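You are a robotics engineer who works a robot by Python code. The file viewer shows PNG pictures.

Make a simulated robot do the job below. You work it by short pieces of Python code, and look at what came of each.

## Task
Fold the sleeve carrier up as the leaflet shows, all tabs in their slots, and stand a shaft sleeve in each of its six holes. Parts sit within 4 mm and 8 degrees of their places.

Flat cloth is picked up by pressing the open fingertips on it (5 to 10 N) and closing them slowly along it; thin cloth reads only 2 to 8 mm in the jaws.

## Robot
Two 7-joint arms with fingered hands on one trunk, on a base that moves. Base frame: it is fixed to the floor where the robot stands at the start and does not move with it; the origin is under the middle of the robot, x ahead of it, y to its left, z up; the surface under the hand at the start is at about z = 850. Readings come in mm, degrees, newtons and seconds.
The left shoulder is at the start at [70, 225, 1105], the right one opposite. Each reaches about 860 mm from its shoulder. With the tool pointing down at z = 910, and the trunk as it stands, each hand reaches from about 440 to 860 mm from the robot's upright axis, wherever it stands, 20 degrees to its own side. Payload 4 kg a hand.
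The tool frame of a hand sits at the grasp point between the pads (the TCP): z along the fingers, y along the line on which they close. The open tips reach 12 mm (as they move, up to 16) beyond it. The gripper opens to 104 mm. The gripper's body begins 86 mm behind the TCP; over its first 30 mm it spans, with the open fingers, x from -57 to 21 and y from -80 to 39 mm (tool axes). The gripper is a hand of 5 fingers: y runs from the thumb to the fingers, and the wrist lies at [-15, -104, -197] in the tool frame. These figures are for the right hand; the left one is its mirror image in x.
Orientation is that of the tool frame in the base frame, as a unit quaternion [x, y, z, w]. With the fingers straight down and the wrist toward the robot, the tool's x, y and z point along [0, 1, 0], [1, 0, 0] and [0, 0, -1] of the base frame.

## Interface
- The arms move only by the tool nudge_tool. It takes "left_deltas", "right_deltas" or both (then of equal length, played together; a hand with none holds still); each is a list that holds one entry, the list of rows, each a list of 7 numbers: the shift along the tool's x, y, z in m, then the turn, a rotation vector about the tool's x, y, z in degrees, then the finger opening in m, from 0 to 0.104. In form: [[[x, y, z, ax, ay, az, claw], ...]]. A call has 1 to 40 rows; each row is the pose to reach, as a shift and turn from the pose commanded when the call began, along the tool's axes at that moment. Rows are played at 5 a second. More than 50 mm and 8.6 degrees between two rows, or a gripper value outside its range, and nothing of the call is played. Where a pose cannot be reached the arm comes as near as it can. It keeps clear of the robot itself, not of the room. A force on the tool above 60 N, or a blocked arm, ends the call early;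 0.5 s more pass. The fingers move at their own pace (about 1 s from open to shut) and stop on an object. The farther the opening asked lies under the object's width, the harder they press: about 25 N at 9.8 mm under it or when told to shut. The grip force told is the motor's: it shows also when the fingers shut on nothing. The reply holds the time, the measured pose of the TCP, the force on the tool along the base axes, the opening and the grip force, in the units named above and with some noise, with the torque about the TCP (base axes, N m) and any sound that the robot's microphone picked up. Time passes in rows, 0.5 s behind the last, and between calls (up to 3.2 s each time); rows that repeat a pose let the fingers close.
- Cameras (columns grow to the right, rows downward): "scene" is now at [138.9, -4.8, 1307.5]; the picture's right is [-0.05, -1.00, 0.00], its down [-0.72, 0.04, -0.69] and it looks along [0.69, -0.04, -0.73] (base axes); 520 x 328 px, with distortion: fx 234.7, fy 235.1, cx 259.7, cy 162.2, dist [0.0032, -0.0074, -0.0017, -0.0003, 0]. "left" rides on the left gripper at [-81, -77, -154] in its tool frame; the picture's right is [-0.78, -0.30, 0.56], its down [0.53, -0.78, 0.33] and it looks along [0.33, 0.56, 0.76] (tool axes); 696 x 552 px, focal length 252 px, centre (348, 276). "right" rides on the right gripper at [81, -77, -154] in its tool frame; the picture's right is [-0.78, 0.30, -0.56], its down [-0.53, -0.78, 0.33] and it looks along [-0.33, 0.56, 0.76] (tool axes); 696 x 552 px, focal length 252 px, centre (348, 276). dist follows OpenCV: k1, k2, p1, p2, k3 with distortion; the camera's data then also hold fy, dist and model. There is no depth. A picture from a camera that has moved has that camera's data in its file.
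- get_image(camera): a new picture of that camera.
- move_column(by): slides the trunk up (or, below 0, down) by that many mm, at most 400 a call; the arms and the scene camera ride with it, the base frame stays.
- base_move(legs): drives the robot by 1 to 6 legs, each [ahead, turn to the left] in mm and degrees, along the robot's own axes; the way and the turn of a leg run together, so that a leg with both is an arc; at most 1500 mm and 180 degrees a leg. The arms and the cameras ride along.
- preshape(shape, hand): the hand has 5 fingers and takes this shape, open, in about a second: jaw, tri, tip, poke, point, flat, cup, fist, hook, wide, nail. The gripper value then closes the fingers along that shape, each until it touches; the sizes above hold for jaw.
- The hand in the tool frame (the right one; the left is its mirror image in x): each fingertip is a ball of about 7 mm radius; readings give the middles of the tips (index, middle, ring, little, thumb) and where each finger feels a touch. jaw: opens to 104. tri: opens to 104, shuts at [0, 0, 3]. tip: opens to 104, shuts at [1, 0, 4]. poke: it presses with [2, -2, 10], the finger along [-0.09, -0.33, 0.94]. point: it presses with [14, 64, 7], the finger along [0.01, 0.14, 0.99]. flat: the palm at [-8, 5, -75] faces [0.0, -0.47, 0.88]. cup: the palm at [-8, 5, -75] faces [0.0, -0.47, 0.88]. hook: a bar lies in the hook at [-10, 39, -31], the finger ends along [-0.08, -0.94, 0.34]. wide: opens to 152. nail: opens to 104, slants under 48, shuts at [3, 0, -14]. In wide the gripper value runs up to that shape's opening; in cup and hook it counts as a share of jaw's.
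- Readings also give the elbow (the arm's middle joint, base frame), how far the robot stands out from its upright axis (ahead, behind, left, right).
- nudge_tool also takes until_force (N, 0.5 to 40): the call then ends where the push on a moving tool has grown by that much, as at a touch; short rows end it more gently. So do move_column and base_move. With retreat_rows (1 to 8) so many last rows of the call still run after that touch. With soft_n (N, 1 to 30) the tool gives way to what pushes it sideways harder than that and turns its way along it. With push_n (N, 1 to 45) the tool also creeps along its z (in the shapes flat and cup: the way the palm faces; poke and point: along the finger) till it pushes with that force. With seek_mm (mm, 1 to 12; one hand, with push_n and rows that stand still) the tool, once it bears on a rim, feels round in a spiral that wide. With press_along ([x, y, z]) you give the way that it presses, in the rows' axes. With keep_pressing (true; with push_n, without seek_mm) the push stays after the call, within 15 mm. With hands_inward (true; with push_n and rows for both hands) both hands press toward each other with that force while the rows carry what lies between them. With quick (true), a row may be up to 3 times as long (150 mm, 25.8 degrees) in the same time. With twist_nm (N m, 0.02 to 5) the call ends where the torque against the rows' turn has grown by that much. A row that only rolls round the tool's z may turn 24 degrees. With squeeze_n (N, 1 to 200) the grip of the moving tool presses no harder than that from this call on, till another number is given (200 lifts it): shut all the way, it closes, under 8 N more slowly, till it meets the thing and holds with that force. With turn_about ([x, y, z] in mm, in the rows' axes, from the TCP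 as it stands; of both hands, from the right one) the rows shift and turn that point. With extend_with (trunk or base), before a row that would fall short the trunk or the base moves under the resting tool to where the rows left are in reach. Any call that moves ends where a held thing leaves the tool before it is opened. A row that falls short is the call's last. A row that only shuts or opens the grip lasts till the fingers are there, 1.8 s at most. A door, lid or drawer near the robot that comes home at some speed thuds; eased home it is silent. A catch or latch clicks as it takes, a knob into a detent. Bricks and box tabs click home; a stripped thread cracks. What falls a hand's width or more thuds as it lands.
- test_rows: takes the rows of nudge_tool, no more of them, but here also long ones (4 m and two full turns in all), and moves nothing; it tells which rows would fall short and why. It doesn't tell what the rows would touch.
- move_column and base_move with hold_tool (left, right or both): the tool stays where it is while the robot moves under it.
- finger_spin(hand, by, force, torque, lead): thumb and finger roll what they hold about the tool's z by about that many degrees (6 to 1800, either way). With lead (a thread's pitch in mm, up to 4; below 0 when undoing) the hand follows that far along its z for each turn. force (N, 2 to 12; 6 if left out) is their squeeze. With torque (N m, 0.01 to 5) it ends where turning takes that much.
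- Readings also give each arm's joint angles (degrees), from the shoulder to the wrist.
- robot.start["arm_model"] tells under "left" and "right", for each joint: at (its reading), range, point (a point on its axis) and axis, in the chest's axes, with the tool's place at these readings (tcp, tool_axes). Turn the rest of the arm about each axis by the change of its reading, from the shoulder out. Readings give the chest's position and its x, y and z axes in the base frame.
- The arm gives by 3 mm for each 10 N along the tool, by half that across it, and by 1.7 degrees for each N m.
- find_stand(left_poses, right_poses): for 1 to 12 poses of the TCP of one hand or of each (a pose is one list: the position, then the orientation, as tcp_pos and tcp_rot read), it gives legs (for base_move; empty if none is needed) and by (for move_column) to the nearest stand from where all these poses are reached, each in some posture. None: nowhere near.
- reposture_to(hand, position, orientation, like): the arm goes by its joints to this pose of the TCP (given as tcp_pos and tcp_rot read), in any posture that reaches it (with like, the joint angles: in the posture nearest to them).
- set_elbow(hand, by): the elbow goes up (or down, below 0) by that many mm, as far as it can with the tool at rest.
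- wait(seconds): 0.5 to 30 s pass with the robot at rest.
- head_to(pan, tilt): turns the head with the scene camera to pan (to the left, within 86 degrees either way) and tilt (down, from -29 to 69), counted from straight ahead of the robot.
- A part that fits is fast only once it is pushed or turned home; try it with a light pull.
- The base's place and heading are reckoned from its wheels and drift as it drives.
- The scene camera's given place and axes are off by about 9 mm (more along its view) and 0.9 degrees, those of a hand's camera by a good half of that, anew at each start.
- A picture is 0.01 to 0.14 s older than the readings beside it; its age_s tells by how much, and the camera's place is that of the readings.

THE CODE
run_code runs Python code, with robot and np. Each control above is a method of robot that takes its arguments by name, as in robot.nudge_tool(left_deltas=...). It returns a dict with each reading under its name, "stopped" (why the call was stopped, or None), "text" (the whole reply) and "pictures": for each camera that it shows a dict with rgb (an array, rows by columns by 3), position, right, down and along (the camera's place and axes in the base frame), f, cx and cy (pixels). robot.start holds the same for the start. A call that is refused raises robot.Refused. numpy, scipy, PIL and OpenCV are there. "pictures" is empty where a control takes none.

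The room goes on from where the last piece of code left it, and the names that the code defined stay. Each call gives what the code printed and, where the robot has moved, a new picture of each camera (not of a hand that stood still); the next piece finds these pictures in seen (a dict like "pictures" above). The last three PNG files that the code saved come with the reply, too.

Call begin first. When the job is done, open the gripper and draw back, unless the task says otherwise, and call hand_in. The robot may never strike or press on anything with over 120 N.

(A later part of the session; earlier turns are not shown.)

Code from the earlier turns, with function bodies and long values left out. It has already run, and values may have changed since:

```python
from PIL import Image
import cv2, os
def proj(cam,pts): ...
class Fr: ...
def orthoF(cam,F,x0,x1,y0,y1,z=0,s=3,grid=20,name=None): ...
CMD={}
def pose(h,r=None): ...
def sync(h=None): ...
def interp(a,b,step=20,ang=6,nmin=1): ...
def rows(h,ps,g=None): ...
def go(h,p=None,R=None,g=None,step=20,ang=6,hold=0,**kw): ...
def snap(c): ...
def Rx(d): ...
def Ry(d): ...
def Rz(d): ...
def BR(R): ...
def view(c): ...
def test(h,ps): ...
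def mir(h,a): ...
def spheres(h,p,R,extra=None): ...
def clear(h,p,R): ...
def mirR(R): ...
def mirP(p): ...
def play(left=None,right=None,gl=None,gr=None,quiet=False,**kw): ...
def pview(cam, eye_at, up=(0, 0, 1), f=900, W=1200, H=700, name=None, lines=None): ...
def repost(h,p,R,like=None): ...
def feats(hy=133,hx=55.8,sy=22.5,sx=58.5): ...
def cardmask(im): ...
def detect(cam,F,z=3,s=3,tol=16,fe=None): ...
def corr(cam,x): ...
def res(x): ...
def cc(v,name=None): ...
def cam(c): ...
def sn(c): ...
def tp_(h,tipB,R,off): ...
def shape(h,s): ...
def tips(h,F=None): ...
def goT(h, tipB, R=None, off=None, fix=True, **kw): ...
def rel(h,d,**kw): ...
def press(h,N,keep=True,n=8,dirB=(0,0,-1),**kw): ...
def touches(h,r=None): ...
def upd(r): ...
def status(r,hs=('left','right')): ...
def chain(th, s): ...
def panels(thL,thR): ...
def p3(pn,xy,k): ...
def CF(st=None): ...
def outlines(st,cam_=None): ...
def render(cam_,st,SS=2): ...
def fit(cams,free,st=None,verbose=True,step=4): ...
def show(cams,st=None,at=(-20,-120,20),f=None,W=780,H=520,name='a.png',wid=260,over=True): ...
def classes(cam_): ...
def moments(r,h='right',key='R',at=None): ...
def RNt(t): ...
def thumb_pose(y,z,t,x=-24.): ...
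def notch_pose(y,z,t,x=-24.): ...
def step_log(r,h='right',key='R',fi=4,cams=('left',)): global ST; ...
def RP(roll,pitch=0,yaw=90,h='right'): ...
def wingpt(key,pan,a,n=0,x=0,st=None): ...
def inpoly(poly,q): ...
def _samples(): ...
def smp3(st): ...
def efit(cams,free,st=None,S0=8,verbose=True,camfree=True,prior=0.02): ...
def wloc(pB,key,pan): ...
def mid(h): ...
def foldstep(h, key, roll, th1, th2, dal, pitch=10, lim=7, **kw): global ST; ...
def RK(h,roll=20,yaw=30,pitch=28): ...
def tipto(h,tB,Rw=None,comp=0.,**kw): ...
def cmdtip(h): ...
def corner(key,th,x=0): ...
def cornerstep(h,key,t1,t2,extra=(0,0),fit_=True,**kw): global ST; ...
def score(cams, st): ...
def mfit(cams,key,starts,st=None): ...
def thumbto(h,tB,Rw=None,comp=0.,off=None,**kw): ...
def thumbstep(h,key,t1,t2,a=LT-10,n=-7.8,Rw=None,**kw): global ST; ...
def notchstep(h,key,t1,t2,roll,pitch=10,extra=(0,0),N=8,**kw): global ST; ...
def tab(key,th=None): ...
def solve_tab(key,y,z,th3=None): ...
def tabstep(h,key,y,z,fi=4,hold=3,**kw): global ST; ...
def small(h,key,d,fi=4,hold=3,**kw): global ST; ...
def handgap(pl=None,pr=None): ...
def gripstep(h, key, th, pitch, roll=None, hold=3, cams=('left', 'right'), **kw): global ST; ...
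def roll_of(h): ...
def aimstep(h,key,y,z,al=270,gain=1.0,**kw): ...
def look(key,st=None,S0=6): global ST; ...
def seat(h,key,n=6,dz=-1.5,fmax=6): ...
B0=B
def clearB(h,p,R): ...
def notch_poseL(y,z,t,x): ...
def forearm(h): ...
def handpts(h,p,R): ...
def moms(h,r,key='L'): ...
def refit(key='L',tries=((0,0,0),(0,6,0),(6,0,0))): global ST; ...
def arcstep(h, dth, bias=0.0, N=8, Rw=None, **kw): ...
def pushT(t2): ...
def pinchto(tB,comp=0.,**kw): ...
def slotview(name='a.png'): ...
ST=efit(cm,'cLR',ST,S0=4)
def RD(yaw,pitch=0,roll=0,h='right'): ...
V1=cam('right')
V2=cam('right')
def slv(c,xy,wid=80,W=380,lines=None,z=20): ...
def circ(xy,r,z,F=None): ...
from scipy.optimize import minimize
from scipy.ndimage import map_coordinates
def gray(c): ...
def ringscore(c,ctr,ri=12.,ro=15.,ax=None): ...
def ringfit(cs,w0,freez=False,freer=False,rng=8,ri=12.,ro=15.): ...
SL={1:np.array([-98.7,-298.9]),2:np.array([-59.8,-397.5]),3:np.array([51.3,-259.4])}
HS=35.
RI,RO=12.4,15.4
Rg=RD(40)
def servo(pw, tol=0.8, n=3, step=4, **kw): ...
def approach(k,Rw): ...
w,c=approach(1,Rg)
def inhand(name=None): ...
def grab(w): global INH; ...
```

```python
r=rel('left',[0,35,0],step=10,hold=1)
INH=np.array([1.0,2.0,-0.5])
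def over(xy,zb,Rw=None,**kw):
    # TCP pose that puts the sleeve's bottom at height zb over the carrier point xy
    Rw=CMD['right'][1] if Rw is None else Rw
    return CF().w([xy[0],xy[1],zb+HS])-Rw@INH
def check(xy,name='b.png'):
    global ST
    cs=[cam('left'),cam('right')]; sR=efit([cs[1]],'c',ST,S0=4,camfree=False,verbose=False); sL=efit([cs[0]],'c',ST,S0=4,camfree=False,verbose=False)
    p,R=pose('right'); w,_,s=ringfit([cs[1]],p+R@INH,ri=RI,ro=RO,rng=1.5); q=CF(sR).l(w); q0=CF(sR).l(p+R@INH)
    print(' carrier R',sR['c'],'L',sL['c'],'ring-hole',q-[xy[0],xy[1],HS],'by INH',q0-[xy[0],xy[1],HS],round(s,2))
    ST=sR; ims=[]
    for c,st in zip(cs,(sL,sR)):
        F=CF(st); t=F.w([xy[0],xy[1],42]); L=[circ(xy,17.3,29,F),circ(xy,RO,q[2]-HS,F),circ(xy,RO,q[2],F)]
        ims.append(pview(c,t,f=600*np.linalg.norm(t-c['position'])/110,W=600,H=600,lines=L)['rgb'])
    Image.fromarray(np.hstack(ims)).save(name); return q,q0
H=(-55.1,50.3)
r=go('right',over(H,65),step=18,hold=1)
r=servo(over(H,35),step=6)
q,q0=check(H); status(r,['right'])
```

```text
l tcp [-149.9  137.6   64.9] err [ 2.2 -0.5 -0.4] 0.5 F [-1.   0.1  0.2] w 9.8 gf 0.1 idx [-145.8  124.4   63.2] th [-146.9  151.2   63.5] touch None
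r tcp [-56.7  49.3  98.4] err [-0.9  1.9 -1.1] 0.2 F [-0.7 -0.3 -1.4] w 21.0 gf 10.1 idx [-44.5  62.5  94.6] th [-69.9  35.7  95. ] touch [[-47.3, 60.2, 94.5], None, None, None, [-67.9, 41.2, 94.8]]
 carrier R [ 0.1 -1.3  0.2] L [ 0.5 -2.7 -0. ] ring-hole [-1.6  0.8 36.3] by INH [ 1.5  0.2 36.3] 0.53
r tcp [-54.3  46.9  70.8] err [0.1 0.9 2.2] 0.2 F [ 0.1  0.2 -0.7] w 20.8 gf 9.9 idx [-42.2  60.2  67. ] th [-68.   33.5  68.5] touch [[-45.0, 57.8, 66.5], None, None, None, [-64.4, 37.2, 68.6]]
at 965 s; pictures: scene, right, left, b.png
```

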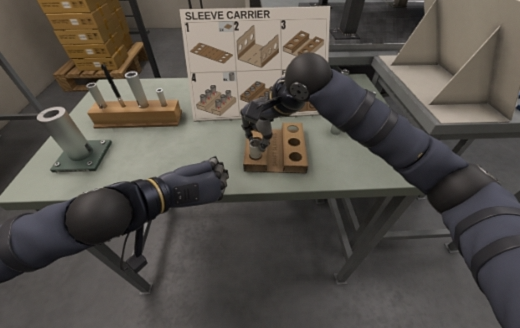

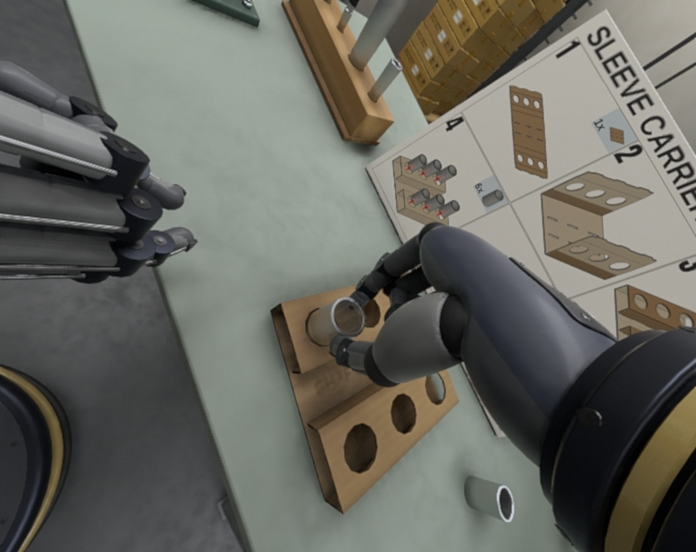

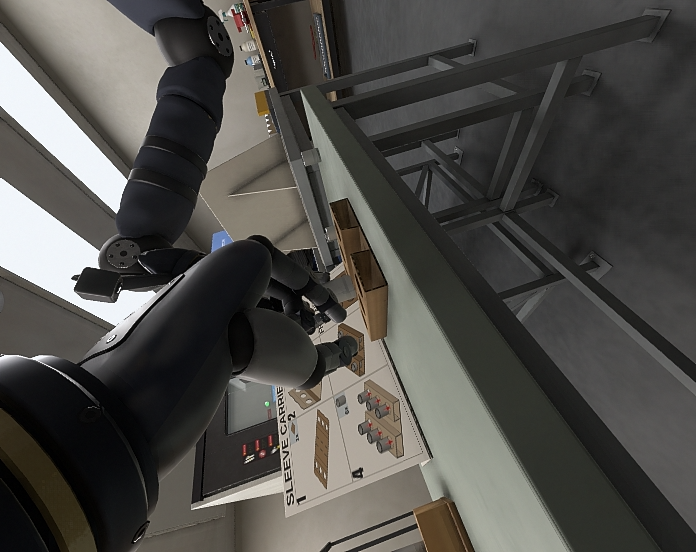

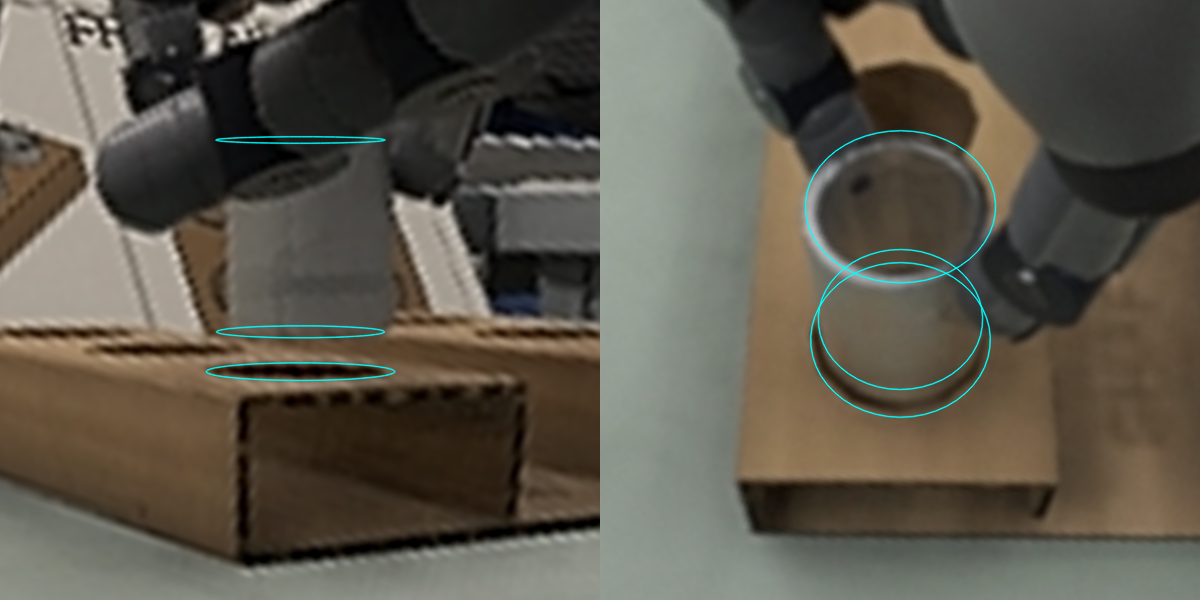

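```python
r=rel('right',[2.2,0.3,-3],step=1,hold=3)
q,q0=check(H,'a.png')
r=rel('right',[0,0,-12],step=2,hold=2,until_force=2)
q,q0=check(H)
```

```text
r tcp [-51.6  47.4  67.5] err [0.7 1.  1.9] 0.2 F [ 0.2  0.1 -0.3] w 21.0 gf 9.5 idx [-39.4  60.6  63.7] th [-65.2  34.   65.2] touch [[-42.5, 58.1, 63.6], None, None, None, [-61.9, 37.5, 64.1]]
 carrier R [ 0.7 -1.   0.3] L [ 0.5 -2.6  0. ] ring-hole [ 1.6  1.2 33. ] by INH [ 3.8  0.5 33. ] 0.54
r tcp [-52.6  48.2  55.5] err [-0.3  1.9  1.9] 0.2 F [-0.2  0.4 -0.6] w 21.4 gf 9.6 idx [-40.4  61.5  51.7] th [-66.2  34.8  53.2] touch [[-43.5, 58.0, 51.7], None, None, None, [-63.0, 39.0, 52.5]]
 carrier R [-1.3  0.8  0.2] L [ 0.4 -2.7 -0. ] ring-hole [ 0.4  1.5 21. ] by INH [ 4.8 -0.6 21. ] 0.49
at 968 s; pictures: scene, right, a.png, b.png
```

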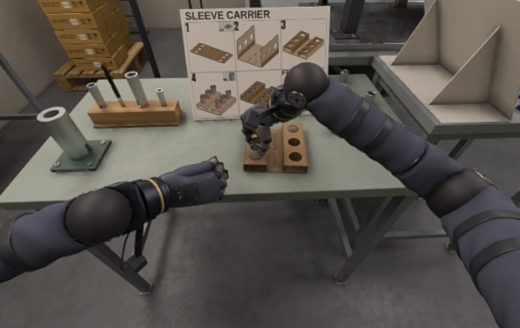

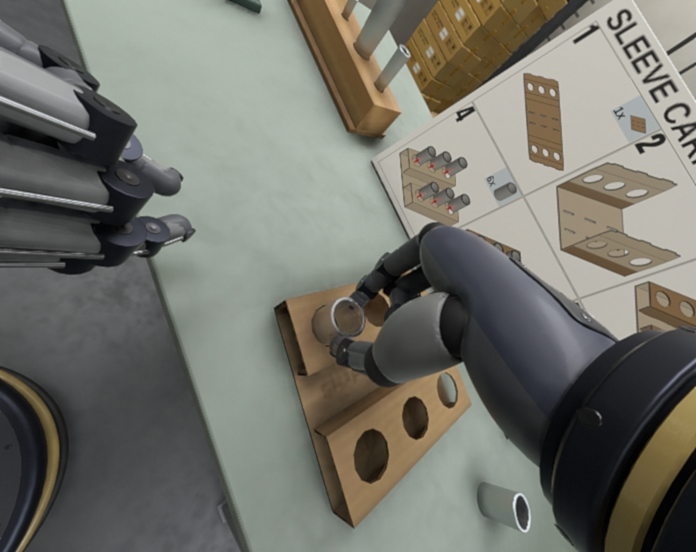

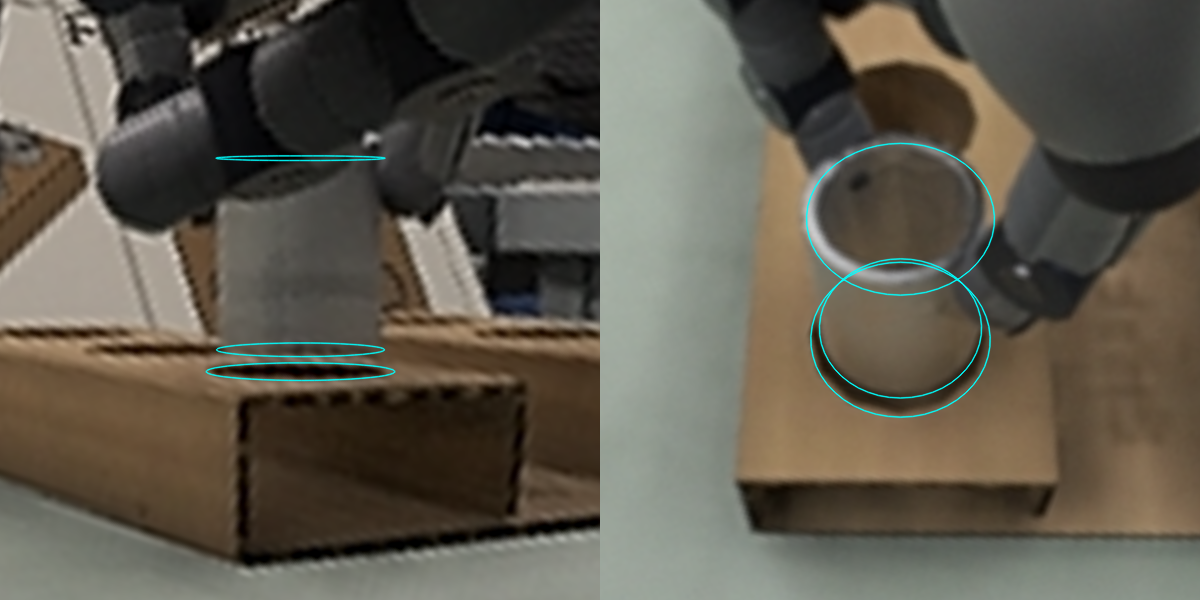

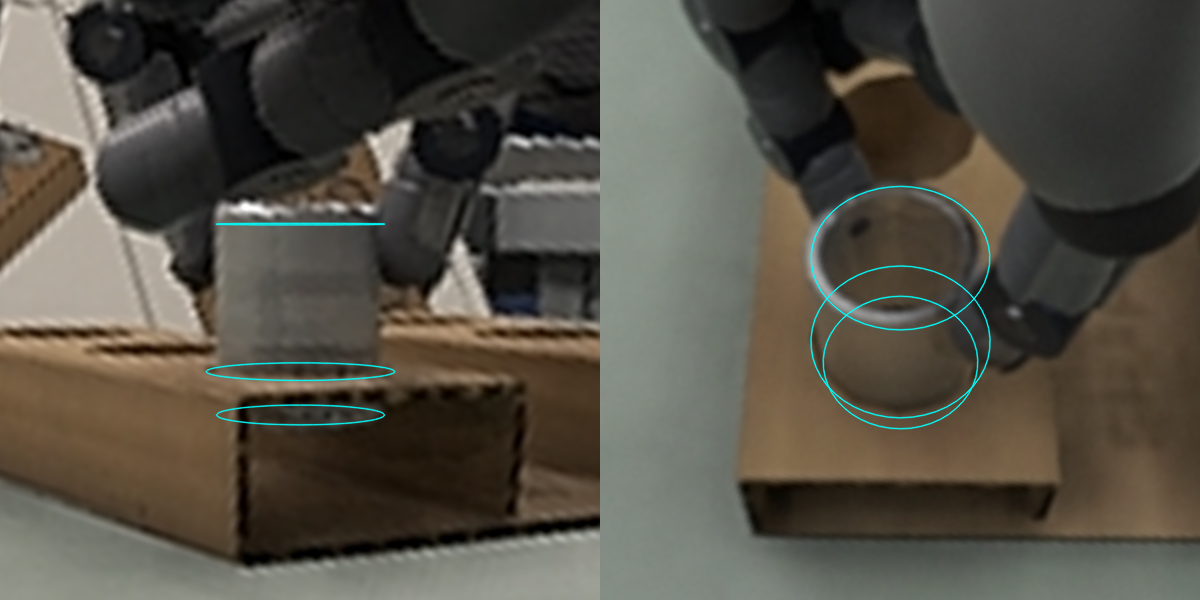

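```python
r=rel('right',[0,0,-19],step=1.5,hold=2,until_force=2)
q,q0=check(H)
```

```text
r tcp [-53.9  47.6  42. ] err [0. 0. 0.] 0.0 F [0.3 0.5 0.1] w 21.9 gf 9.8 idx [-41.7  60.8  38.2] th [-67.5  34.2  39.7] touch [[-45.2, 57.8, 36.3], None, None, None, [-63.2, 38.4, 38.9]]
TEXT: ["stopped in row 11 (right hand): the force on the tool changed by as much as was asked; the commanded pose now lies on the row's line, as far along as the tool got"]
 carrier R [-0.3 -0.2 -0. ] L [ 0.  -2.5  0.1] ring-hole [-0.6  1.9  7.5] by INH [ 2.2 -0.5  7.5] 0.5
at 971 s; pictures: scene, right, b.png
```

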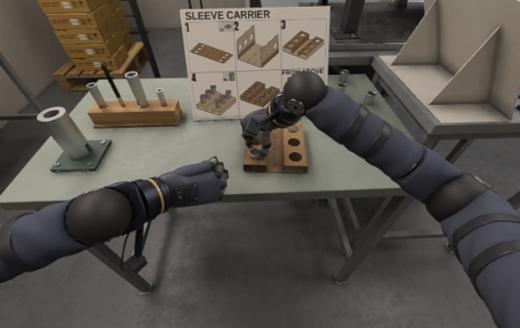

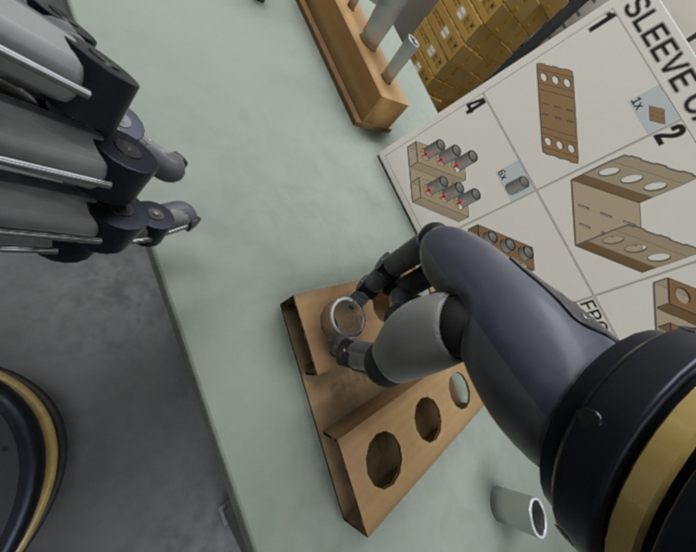

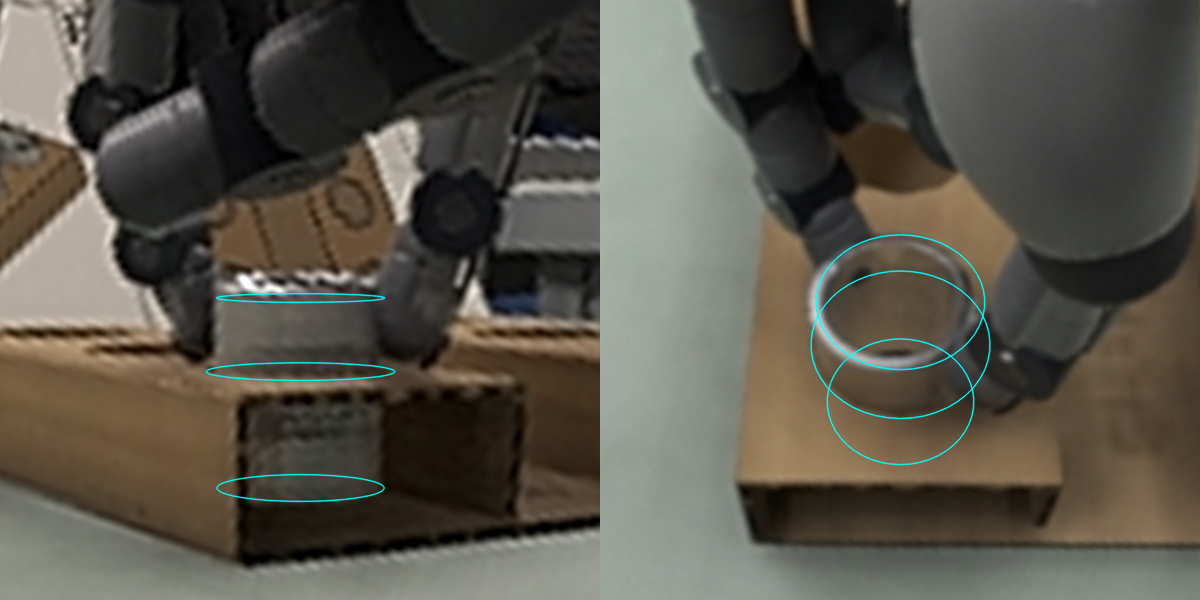

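```python
r=go('right',g=0.038,hold=5)
r=rel('right',[0,0,14],step=3,hold=1)
r=rel('right',[0,-30,45],step=10,hold=3)
def showhole(xy,name='b.png',zt=41):
    global ST
    cs=[cam('left'),cam('right')]; ims=[]
    for c in cs:
        st=efit([c],'c',ST,S0=4,camfree=False,verbose=False); F=CF(st); t=F.w([xy[0],xy[1],25]); L=[circ(xy,17.3,29,F),circ(xy,RO,3,F),circ(xy,RO,zt,F)]
        ims.append(pview(c,t,f=600*np.linalg.norm(t-c['position'])/110,W=600,H=600,lines=L)['rgb'])
    Image.fromarray(np.hstack(ims)).save(name); ST=st; print(st['c'])
showhole(H)
```

```text
r tcp [-53.4  47.   40. ] err [ 0.4 -0.6 -2. ] 0.0 F [-0.   0.   0.7] w 37.7 gf 0.1 idx [-35.2  65.7  36.9] th [-71.7  28.2  37.6] touch [[-35.5, 69.2, 27.7], None, None, None, None]
r tcp [-53.9  46.8  55.6] err [-0.  -0.8 -0.4] 0.0 F [-0.4 -0.1 -1. ] w 38.0 gf 0.1 idx [-35.6  65.4  52.5] th [-72.1  28.   53.2] touch None
r tcp [-53.4  18.  100.9] err [ 0.5  0.4 -0.1] 0.0 F [ 0.1  0.1 -0.4] w 38.0 gf 0.0 idx [-35.1  36.6  97.8] th [-71.6  -0.8  98.5] touch None
[-0.6  1.2  0.2]
at 977 s; pictures: scene, right, b.png
```

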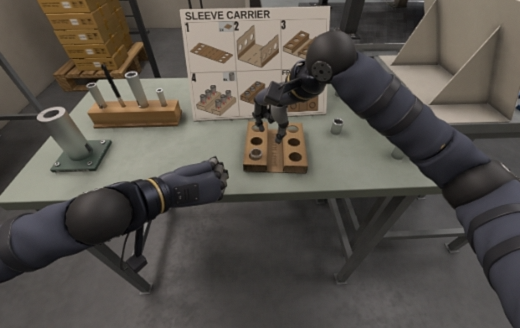

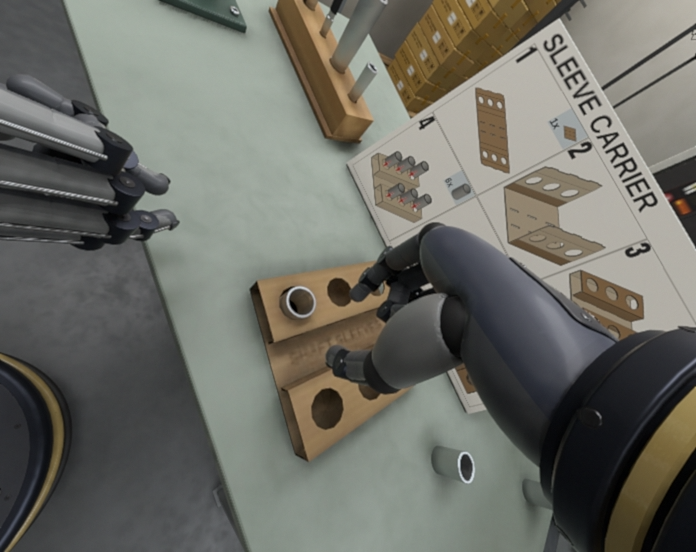

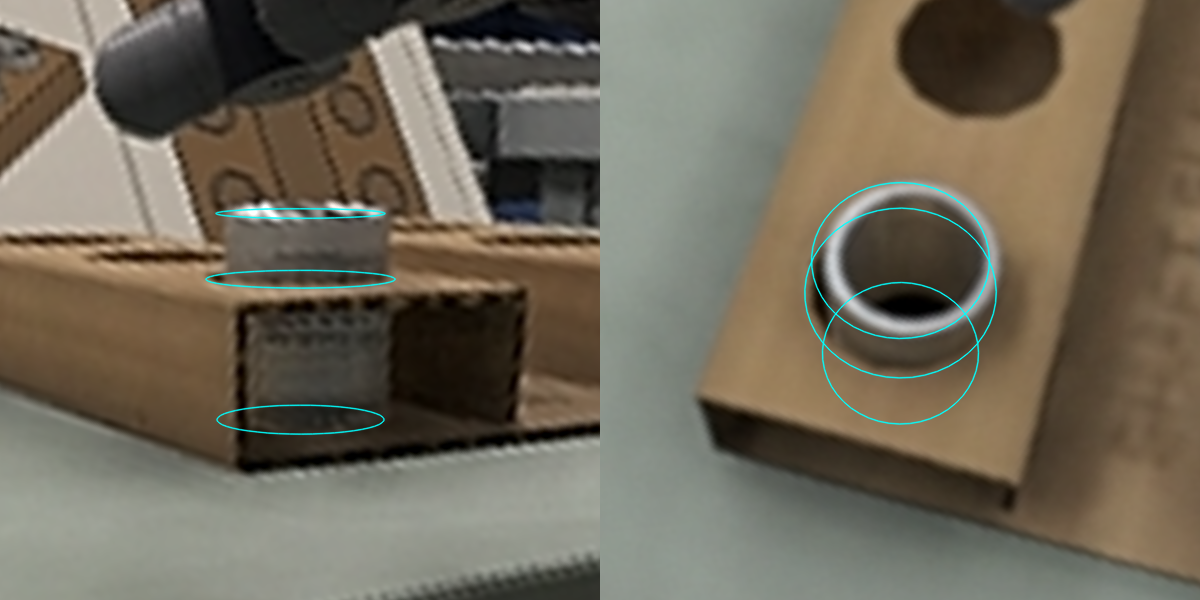

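```python
HS=38.3; RI,RO=12.2,15.1
SL[2]=np.array([-61.,-396.5])
w,c=approach(2,RD(25))
Image.fromarray(slv(c,B0.l(w)[:2],wid=110,W=600,lines=[circ(B0.l(w),RI,HS),circ(B0.l(w),RO,0)])).save('b.png')
p,R=pose('right'); o=R.T@(w-p)
if np.abs(o[:2]).max()<3.5: r=grab(w)
```

```text
ring [ -61.1 -395.6   38.3] 0.52
 ring [ -61.1 -395.9   38.3] 0.3 in tool [-0.6 -1.  -0.6]
r tcp [ -12.9 -326.    37.7] err [ 0.7  0.4 -0.3] 0.3 F [-0.3  0.2 -0. ] w 46.4 gf 0.0 idx [  14.  -310.3   34. ] th [ -40.6 -342.9   34.8] touch None
r tcp [ -12.9 -326.    37.5] err [ 1.   1.1 -0.6] 0.3 F [-0.2  0.  -0.1] w 25.7 gf 9.7 idx [   2.8 -315.8   34.6] th [ -30.1 -336.3   34.8] touch [[-1.6, -317.5, 33.7], None, None, None, [-26.4, -333.0, 34.8]]
[[  0.7  18.7   2.9]
 [  0.  -20.    2.7]]
 in hand [-0.6 -1.6 -0.8] 0.34
r tcp [ -14.  -325.8  101.9] err [-0.1  1.3 -1.2] 0.3 F [ 0.2  0.3 -0.2] w 26.2 gf 9.9 idx [   1.7 -315.6   99. ] th [ -31.3 -334.3   99. ] touch [[-2.2, -317.1, 97.4], None, None, None, [-25.9, -332.4, 99.1]]
 in hand [-2.4 -1.4 -0.8] 0.52
at 996 s; pictures: scene, right, b.png, a.png
```

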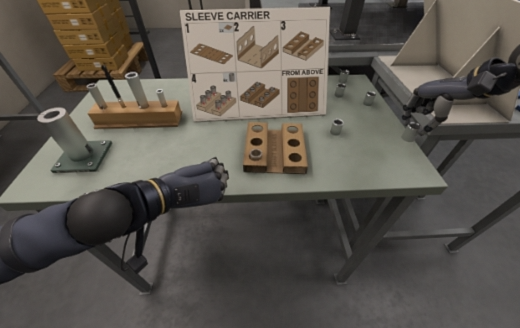

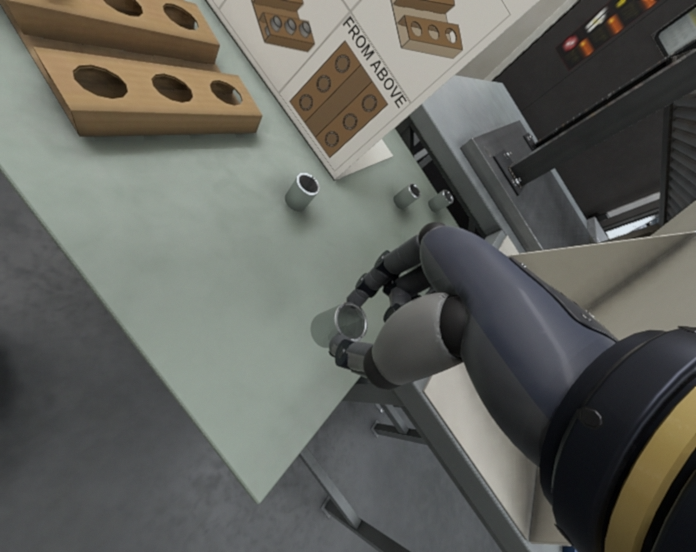

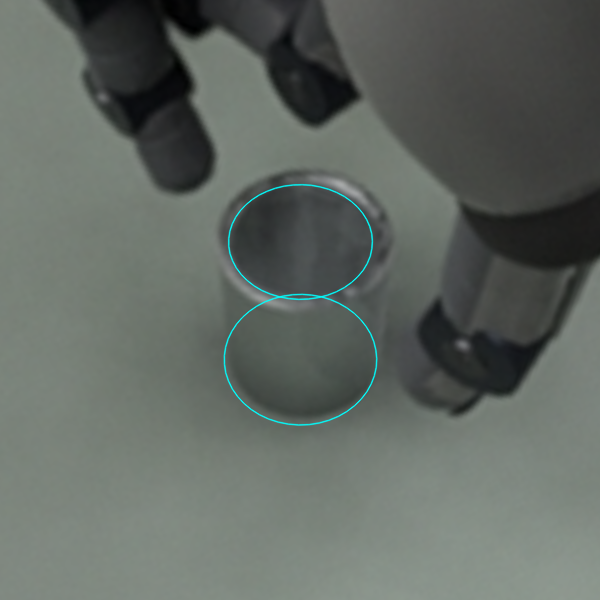

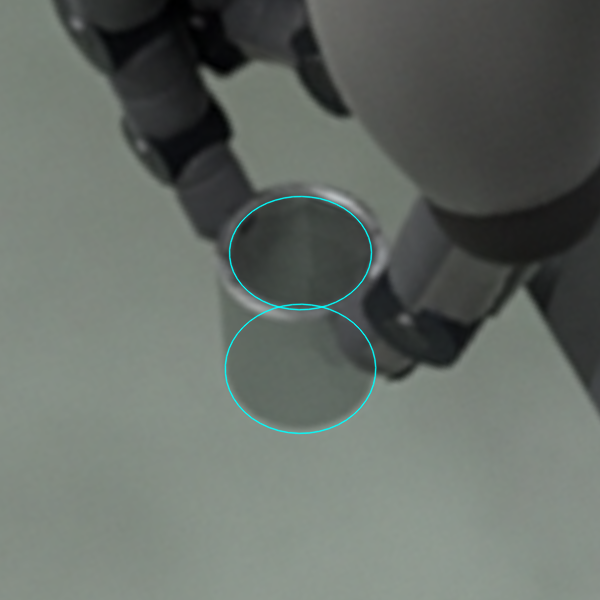

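```python
r=shape('left','fist')
INH=np.array([-1.8,-1.4,-0.8])
def align(H,Rw=None):
    r=go('right',over(H,66,Rw),Rw,step=18,hold=1,quiet=True)
    if r['stopped']: print(r['stopped']); return
    r=servo(over(H,35),step=6,n=2)
    for i in range(3):
        q,q0=check(H,'a.png'); e=q[:2]-np.array(H)
        if np.linalg.norm(e)<0.9: break
        r=go('right',CMD['right'][0]-CF().R@np.r_[e*0.75,0],step=1,hold=3,quiet=True)
    status(r,['right']); return e
H=(0,50.3)
e=align(H,RD(40))
```

```text
fist 0.2 [[-4.3, -5.5, -53.8], [9.7, -8.0, -51.3], [24.9, -11.2, -56.3], [38.4, -10.9, -60.2], [-20.7, 21.9, -20.7]]
 carrier R [-0.6  0.3  0.1] L [-0.1 -2.   0.1] ring-hole [ 0.3  2.3 35.4] by INH [-0.5 -0.6 35.4] 0.54
 carrier R [0.3 0.1 0.1] L [-0.2 -1.9  0.1] ring-hole [-1.1  1.  35.4] by INH [-2.4 -0.5 35.4] 0.53
 carrier R [-1.   0.3  0.1] L [ 0.1 -2.2  0. ] ring-hole [-1.  -0.3 35.9] by INH [ 0.7 -2.6 35.9] 0.53
r tcp [-1.2 52.2 71.8] err [-0.   1.5 -1.3] 0.3 F [ 0.  -0.1 -0.5] w 25.7 gf 9.8 idx [12.  66.1 67.5] th [-12.7  37.8  70. ] touch [[9.5, 63.4, 67.9], None, None, None, [-11.0, 41.3, 70.4]]
at 1008 s; pictures: scene, right, left, a.png
```

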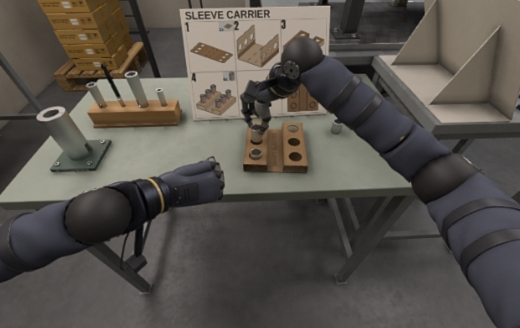

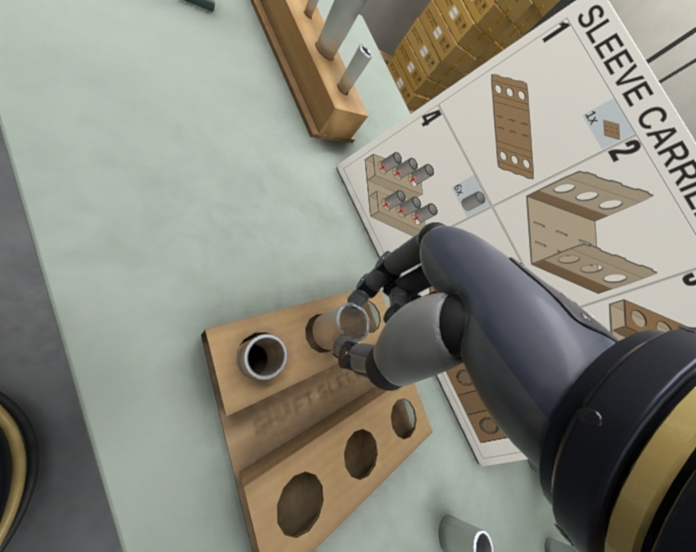

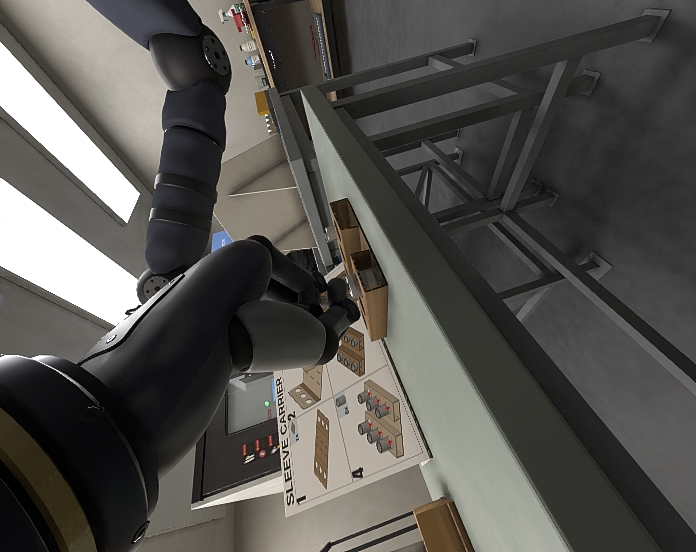

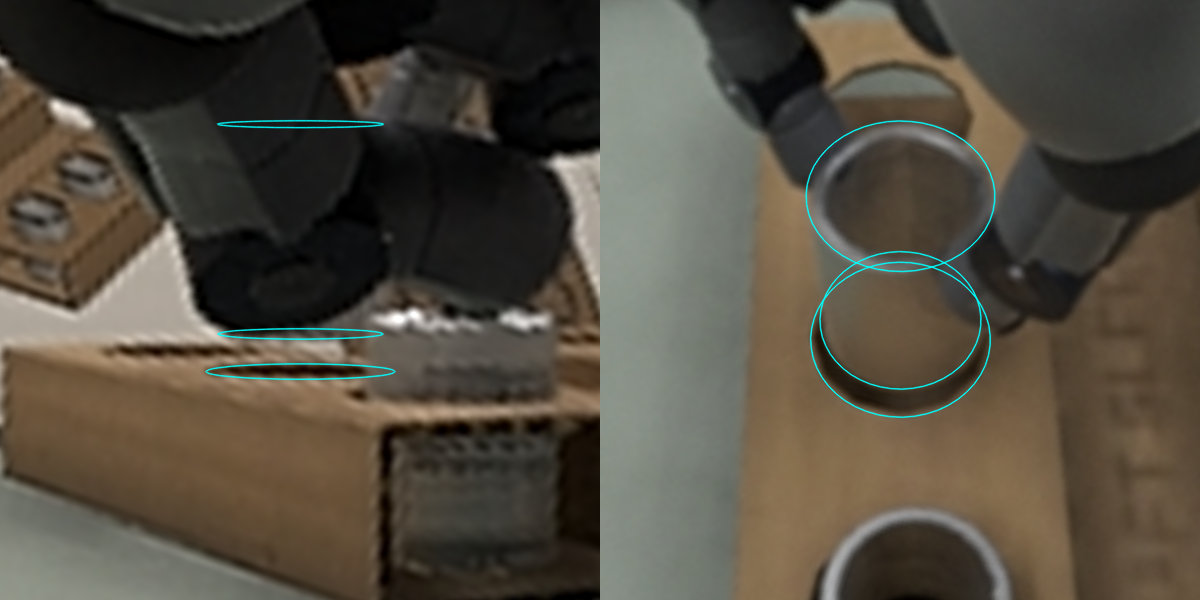

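```python
r=shape('left','tip')
def sink(H):
    r=rel('right',[0,0,-14],step=2,hold=2,until_force=2)
    q,q0=check(H,'a.png')
    if r['stopped']: return False
    e=q[:2]-np.array(H)
    r=go('right',CMD['right'][0]-CF().R@np.r_[np.clip(e*0.5,-0.7,0.7),q[2]-HS-1],step=1.5,hold=2,until_force=2)
    q,q0=check(H,'a.png')
    return q[2]-HS<8
def letgo(H):
    r=go('right',g=0.039,hold=5)
    r=rel('right',[0,0,16],step=3,hold=1)
    r=rel('right',[0,-30,45],step=10,hold=3)
    showhole(H,zt=41.3)
if sink(H): letgo(H)
```

```text
tip 92.6 [[-1.0, 55.7, 3.6], [8.9, -5.0, -48.3], [24.8, -7.6, -56.1], [36.7, -8.7, -62.4], [-2.7, -55.0, 2.7]]
r tcp [-0.5 50.9 58.9] err [ 0.7  0.2 -0.2] 0.3 F [ 0.3 -0.1 -0.3] w 25.3 gf 10.3 idx [13.9 65.3 54.9] th [-13.5  36.7  56.3] touch [[10.4, 61.7, 54.5], None, None, None, [-11.1, 41.1, 56.7]]
 carrier R [-0.7 -0.1  0.1] L [ 0.  -2.2  0. ] ring-hole [ 1.  -0.5 21.4] by INH [ 0.6 -1.6 21.4] 0.52
r tcp [ 0.2 51.9 41.1] err [0. 0. 0.] 0.0 F [-0.9  0.1  0.4] w 25.3 gf 10.0 idx [13.5 65.1 37.4] th [-14.   37.1  37.8] touch [[10.5, 62.0, 35.7], None, None, None, [-9.3, 41.8, 38.4]]
TEXT: ["stopped in row 15 (right hand): the force on the tool changed by as much as was asked; the commanded pose now lies on the row's line, as far along as the tool got"]
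 carrier R [-0.2 -0.8  0.2] L [ 0.4 -2.3  0.1] ring-hole [0.5 0.5 3.6] by INH [0.9 0.1 3.6] 0.47
r tcp [ 0.4 52.1 41.1] err [0.1 0.2 0. ] 0.0 F [-0.1  0.1  0.3] w 39.9 gf 0.1 idx [18.5 71.9 37. ] th [-19.2  31.8  38.6] touch [[18.2, 74.6, 29.0], None, None, None, None]
r tcp [ 2.1 51.6 58.8] err [ 1.9 -0.2  1.7] 0.1 F [-0.4  0.1 -0.3] w 39.8 gf 0.0 idx [20.4 70.1 54.5] th [-17.5  31.3  56.3] touch None
r tcp [  1.6  21.5 100.7] err [ 1.4 -0.4 -1.4] 0.1 F [-0.2  0.4  0. ] w 39.8 gf 0.0 idx [19.9 39.9 96.4] th [-18.    1.2  98.2] touch None
[-0.8 -0.2 -0.1]
at 1020 s; pictures: scene, right, left, a.png, b.png
```

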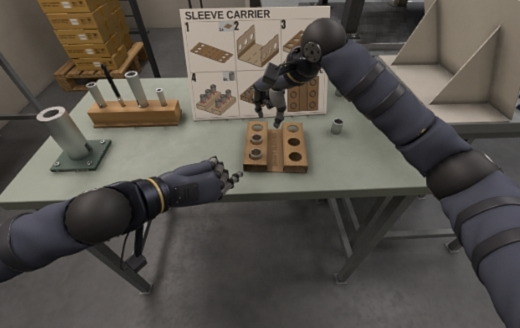

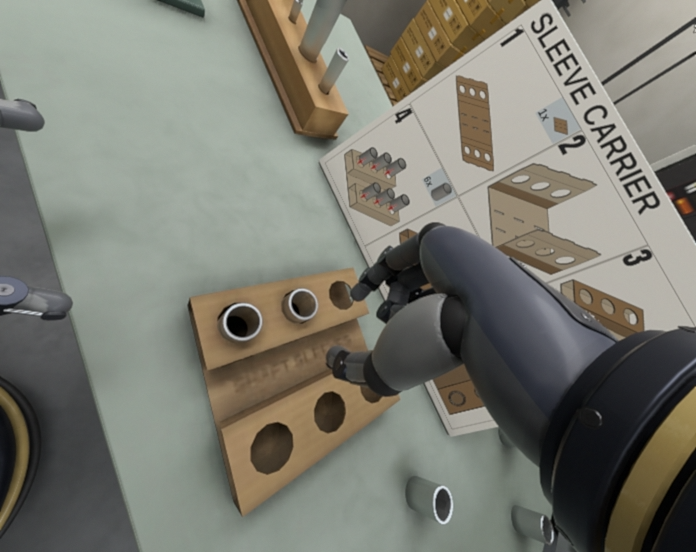

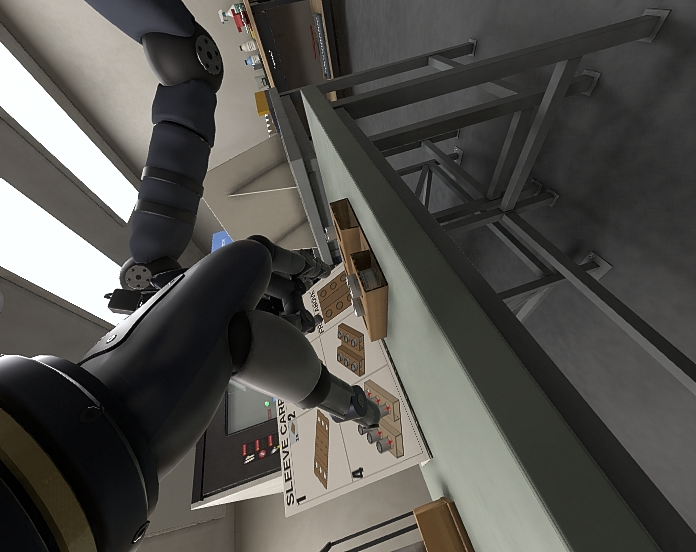

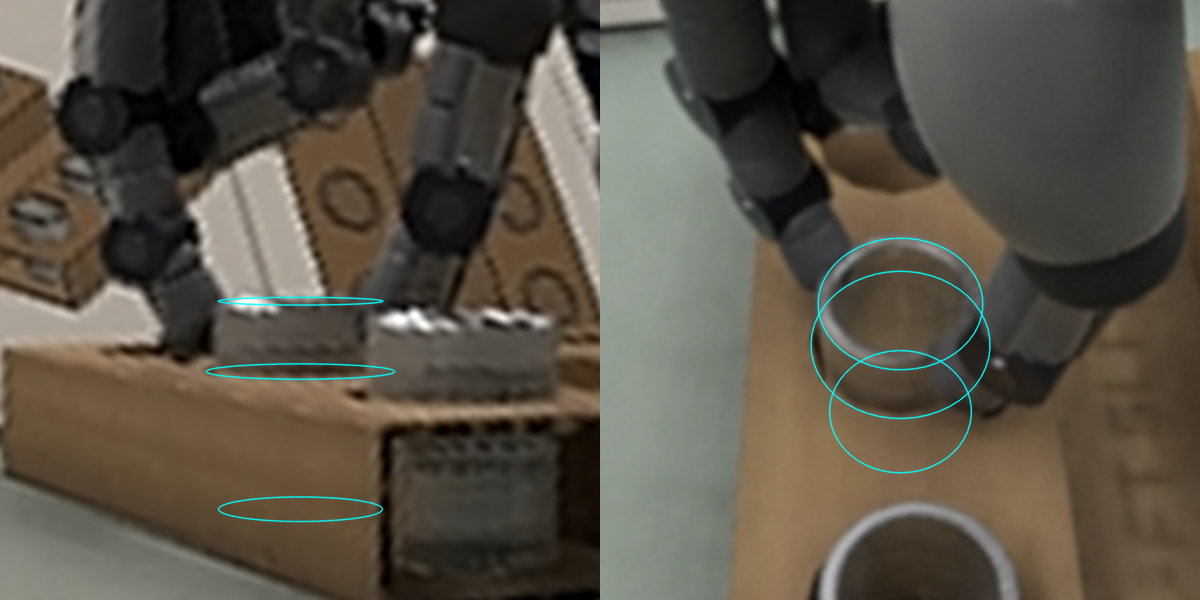

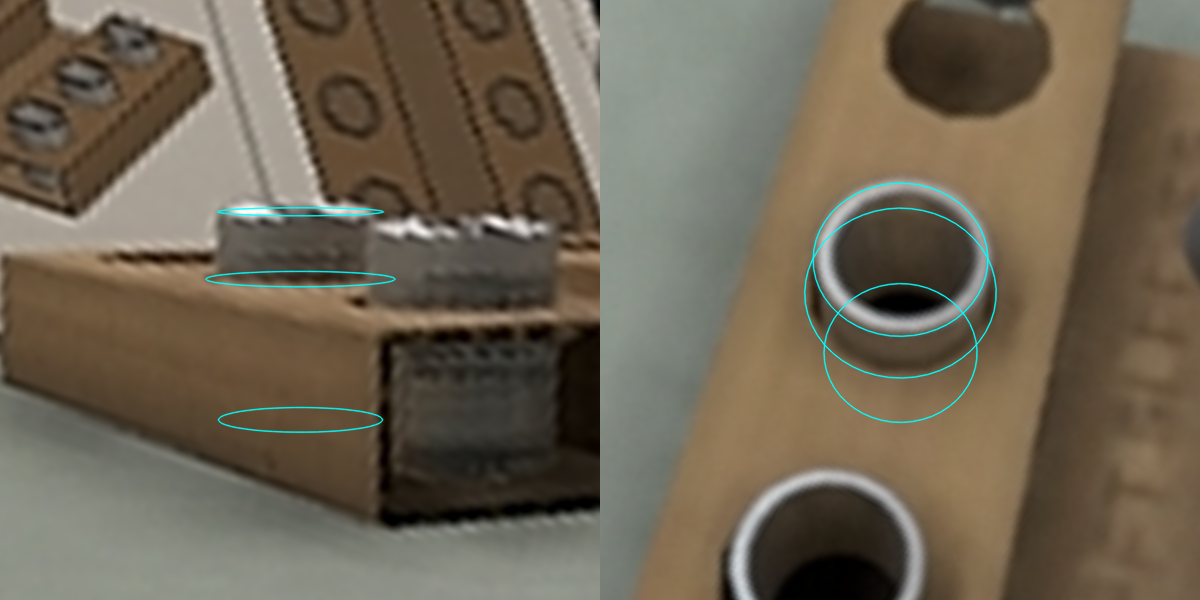

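```python
SL[3]=np.array([48.5,-259.0])
print(clearB('right',B0.w([*SL[3],38]),RD(40)))
w,c=approach(3,RD(40))
p,R=pose('right'); o=R.T@(w-p)
if np.abs(o[:2]).max()<3.5:
    r=grab(w)
    if 18<r['right_gripper_width']<32:
        H=(-55.1,-50.3); e=align(H,RD(40))
```

```text
{'table': np.float64(101.0), 'post': np.float64(637.0), 'leaflet': np.float64(71.0)}
 ring [  49.2 -259.7   38.3] 0.61
 ring [  49.6 -260.9   38.3] 0.52 in tool [ 0.1 -1.6 -2.1]
r tcp [  83.9 -180.5   36.2] err [-0.3 -1.3 -1.2] 0.3 F [0.  0.3 0.1] w 47.0 gf 0.0 idx [ 105.7 -158.5   31.8] th [  61.7 -203.3   32.7] touch None
r tcp [  83.3 -180.2   39.7] err [-0.3 -0.4  1. ] 0.3 F [ 0.2 -0.1  0.3] w 28.3 gf 4.5 idx [  96.6 -165.5   36.5] th [  69.9 -194.7   36.9] touch [[92.8, -169.0, 35.5], None, None, None, [74.5, -190.9, 36.5]]
[[  0.7  19.8   3.1]
 [ -0.5 -19.7   2.9]]
 in hand [ 0.4 -0.9  1.4] 0.52
r tcp [  82.9 -179.5  103.8] err [-0.6  0.3  0.1] 0.3 F [-0.2 -0.1 -0.6] w 26.9 gf 10.2 idx [  97.  -165.2   99.5] th [  69.7 -193.7  102.3] touch [[93.9, -168.1, 100.7], None, None, None, [74.7, -189.1, 100.6]]
 in hand [-2.   1.2  1.4] 0.46
 carrier R [ 0.1  0.8 -0. ] L [ 0.5 -2.4  0.1] ring-hole [ 2.  -0.3 35.6] by INH [-0.7 -0.7 35.6] 0.52
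 carrier R [-0.2 -0.6  0. ] L [-0.1 -2.1  0.1] ring-hole [ 0.9  0.9 35.7] by INH [-1.5  3.5 35.7] 0.5
 carrier R [-1.1 -0.9 -0. ] L [ 0.1 -2.2 -0. ] ring-hole [ 0.6  0.  35.1] by INH [-0.7  1.3 35.1] 0.53
r tcp [-56.  -49.5  74.8] err [ 0.5 -0.3 -0.2] 0.3 F [-0.   0.3 -0.7] w 24.0 gf 9.6 idx [-42.  -35.2  70.5] th [-68.2 -64.2  72.8] touch [[-45.1, -39.1, 71.1], None, None, None, [-65.0, -60.9, 72.4]]
at 1046 s; pictures: scene, right, a.png
```

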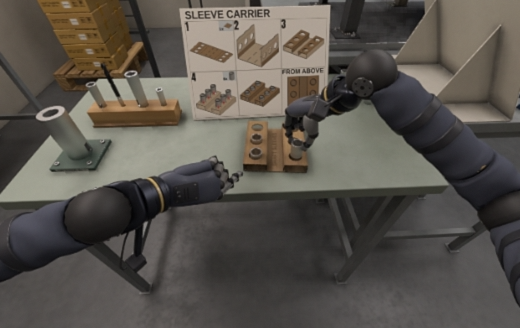

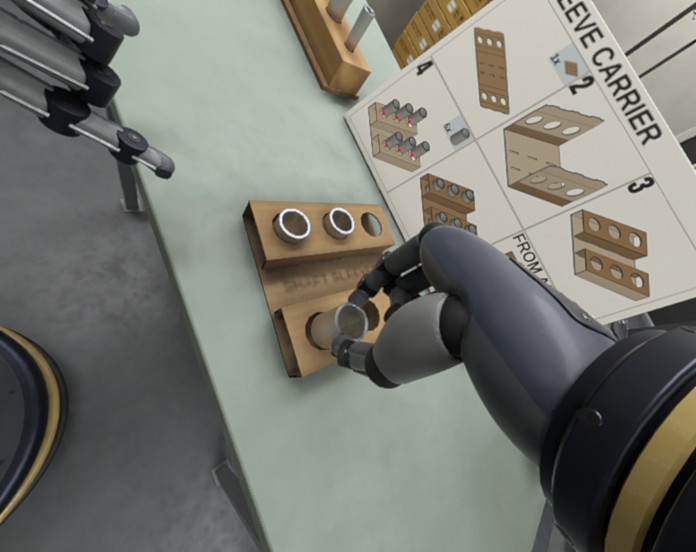

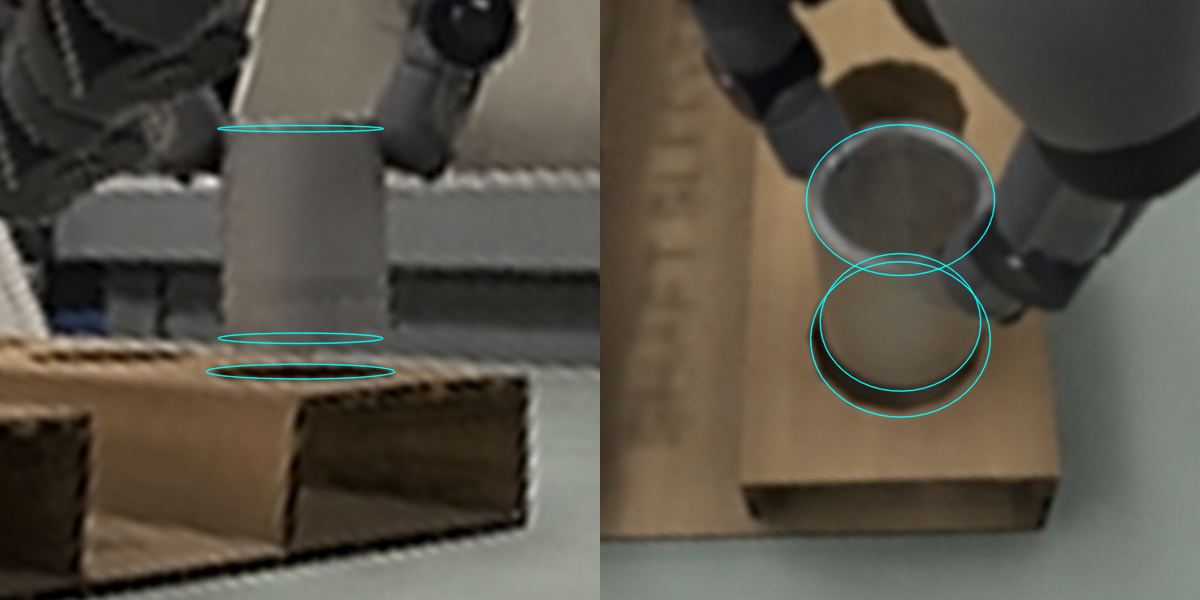

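```python
if sink(H):
    letgo(H)
    r=go('right',B0.w([-10,-300,130]),RD(15),step=18,hold=1,quiet=True)
    r=go('right',B0.w([40,-420,130]),RD(0),step=18,hold=3); V3=cam('right')
    im=orthoF(V3,B0,100,400,-520,-220,z=HS,s=3,grid=20); im2=orthoF(cam('scene'),B0,100,400,-520,-220,z=HS,s=3,grid=20)
    Image.fromarray(np.hstack([im,im2])).save('c.png')
```

```text
r tcp [-56.2 -50.8  60.8] err [ 0.3 -1.6 -0.2] 0.3 F [ 0.2 -0.2 -0.5] w 24.0 gf 9.8 idx [-42.1 -36.5  56.5] th [-68.4 -65.5  58.8] touch [[-45.5, -40.0, 57.2], None, None, None, [-65.8, -61.4, 57.8]]
 carrier R [-1.8  0.8 -0. ] L [ 0.5 -2.5  0.1] ring-hole [ 1.2 -1.4 21.1] by INH [-0.2 -1.7 21.1] 0.49
r tcp [-56.8 -49.4  42.1] err [ 0.3 -0.9  1.2] 0.3 F [-0.  -0.2  0.4] w 24.0 gf 10.4 idx [-42.8 -35.1  37.8] th [-69.  -64.1  40.1] touch [[-46.0, -39.0, 38.0], None, None, None, [-66.3, -59.8, 38.9]]
 carrier R [0.6 0.6 0.1] L [-0.2 -1.9  0.1] ring-hole [ 0.  -0.1  2.4] by INH [-3.4 -0.   2.4] 0.41
r tcp [-56.8 -49.3  41.9] err [ 0.4 -0.8  1. ] 0.3 F [0.  0.  0.1] w 39.3 gf 0.1 idx [-39.4 -29.4  38.3] th [-74.7 -69.3  39.2] touch None
r tcp [-59.2 -50.3  54.9] err [-2.  -1.8 -2. ] 0.2 F [-0.3  0.5  1. ] w 39.3 gf 0.1 idx [-41.7 -30.4  51.3] th [-77.1 -70.3  52.2] touch None
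r tcp [-58.3 -78.8 101.5] err [-1.1 -0.3 -0.4] 0.3 F [-0.3 -0.1 -0. ] w 39.3 gf 0.1 idx [-40.8 -58.8  97.9] th [-76.2 -98.8  98.8] touch None
[-0.8  0.8  0. ]
r tcp [  88.6 -342.2  128.9] err [-0.9 -1.4 -1.1] 0.4 F [-0.1 -0.   0.4] w 39.3 gf 0.1 idx [ 114.8 -338.1  125.5] th [  62.1 -346.   126. ] touch None
at 1061 s; pictures: scene, right, a.png, b.png, c.png
```

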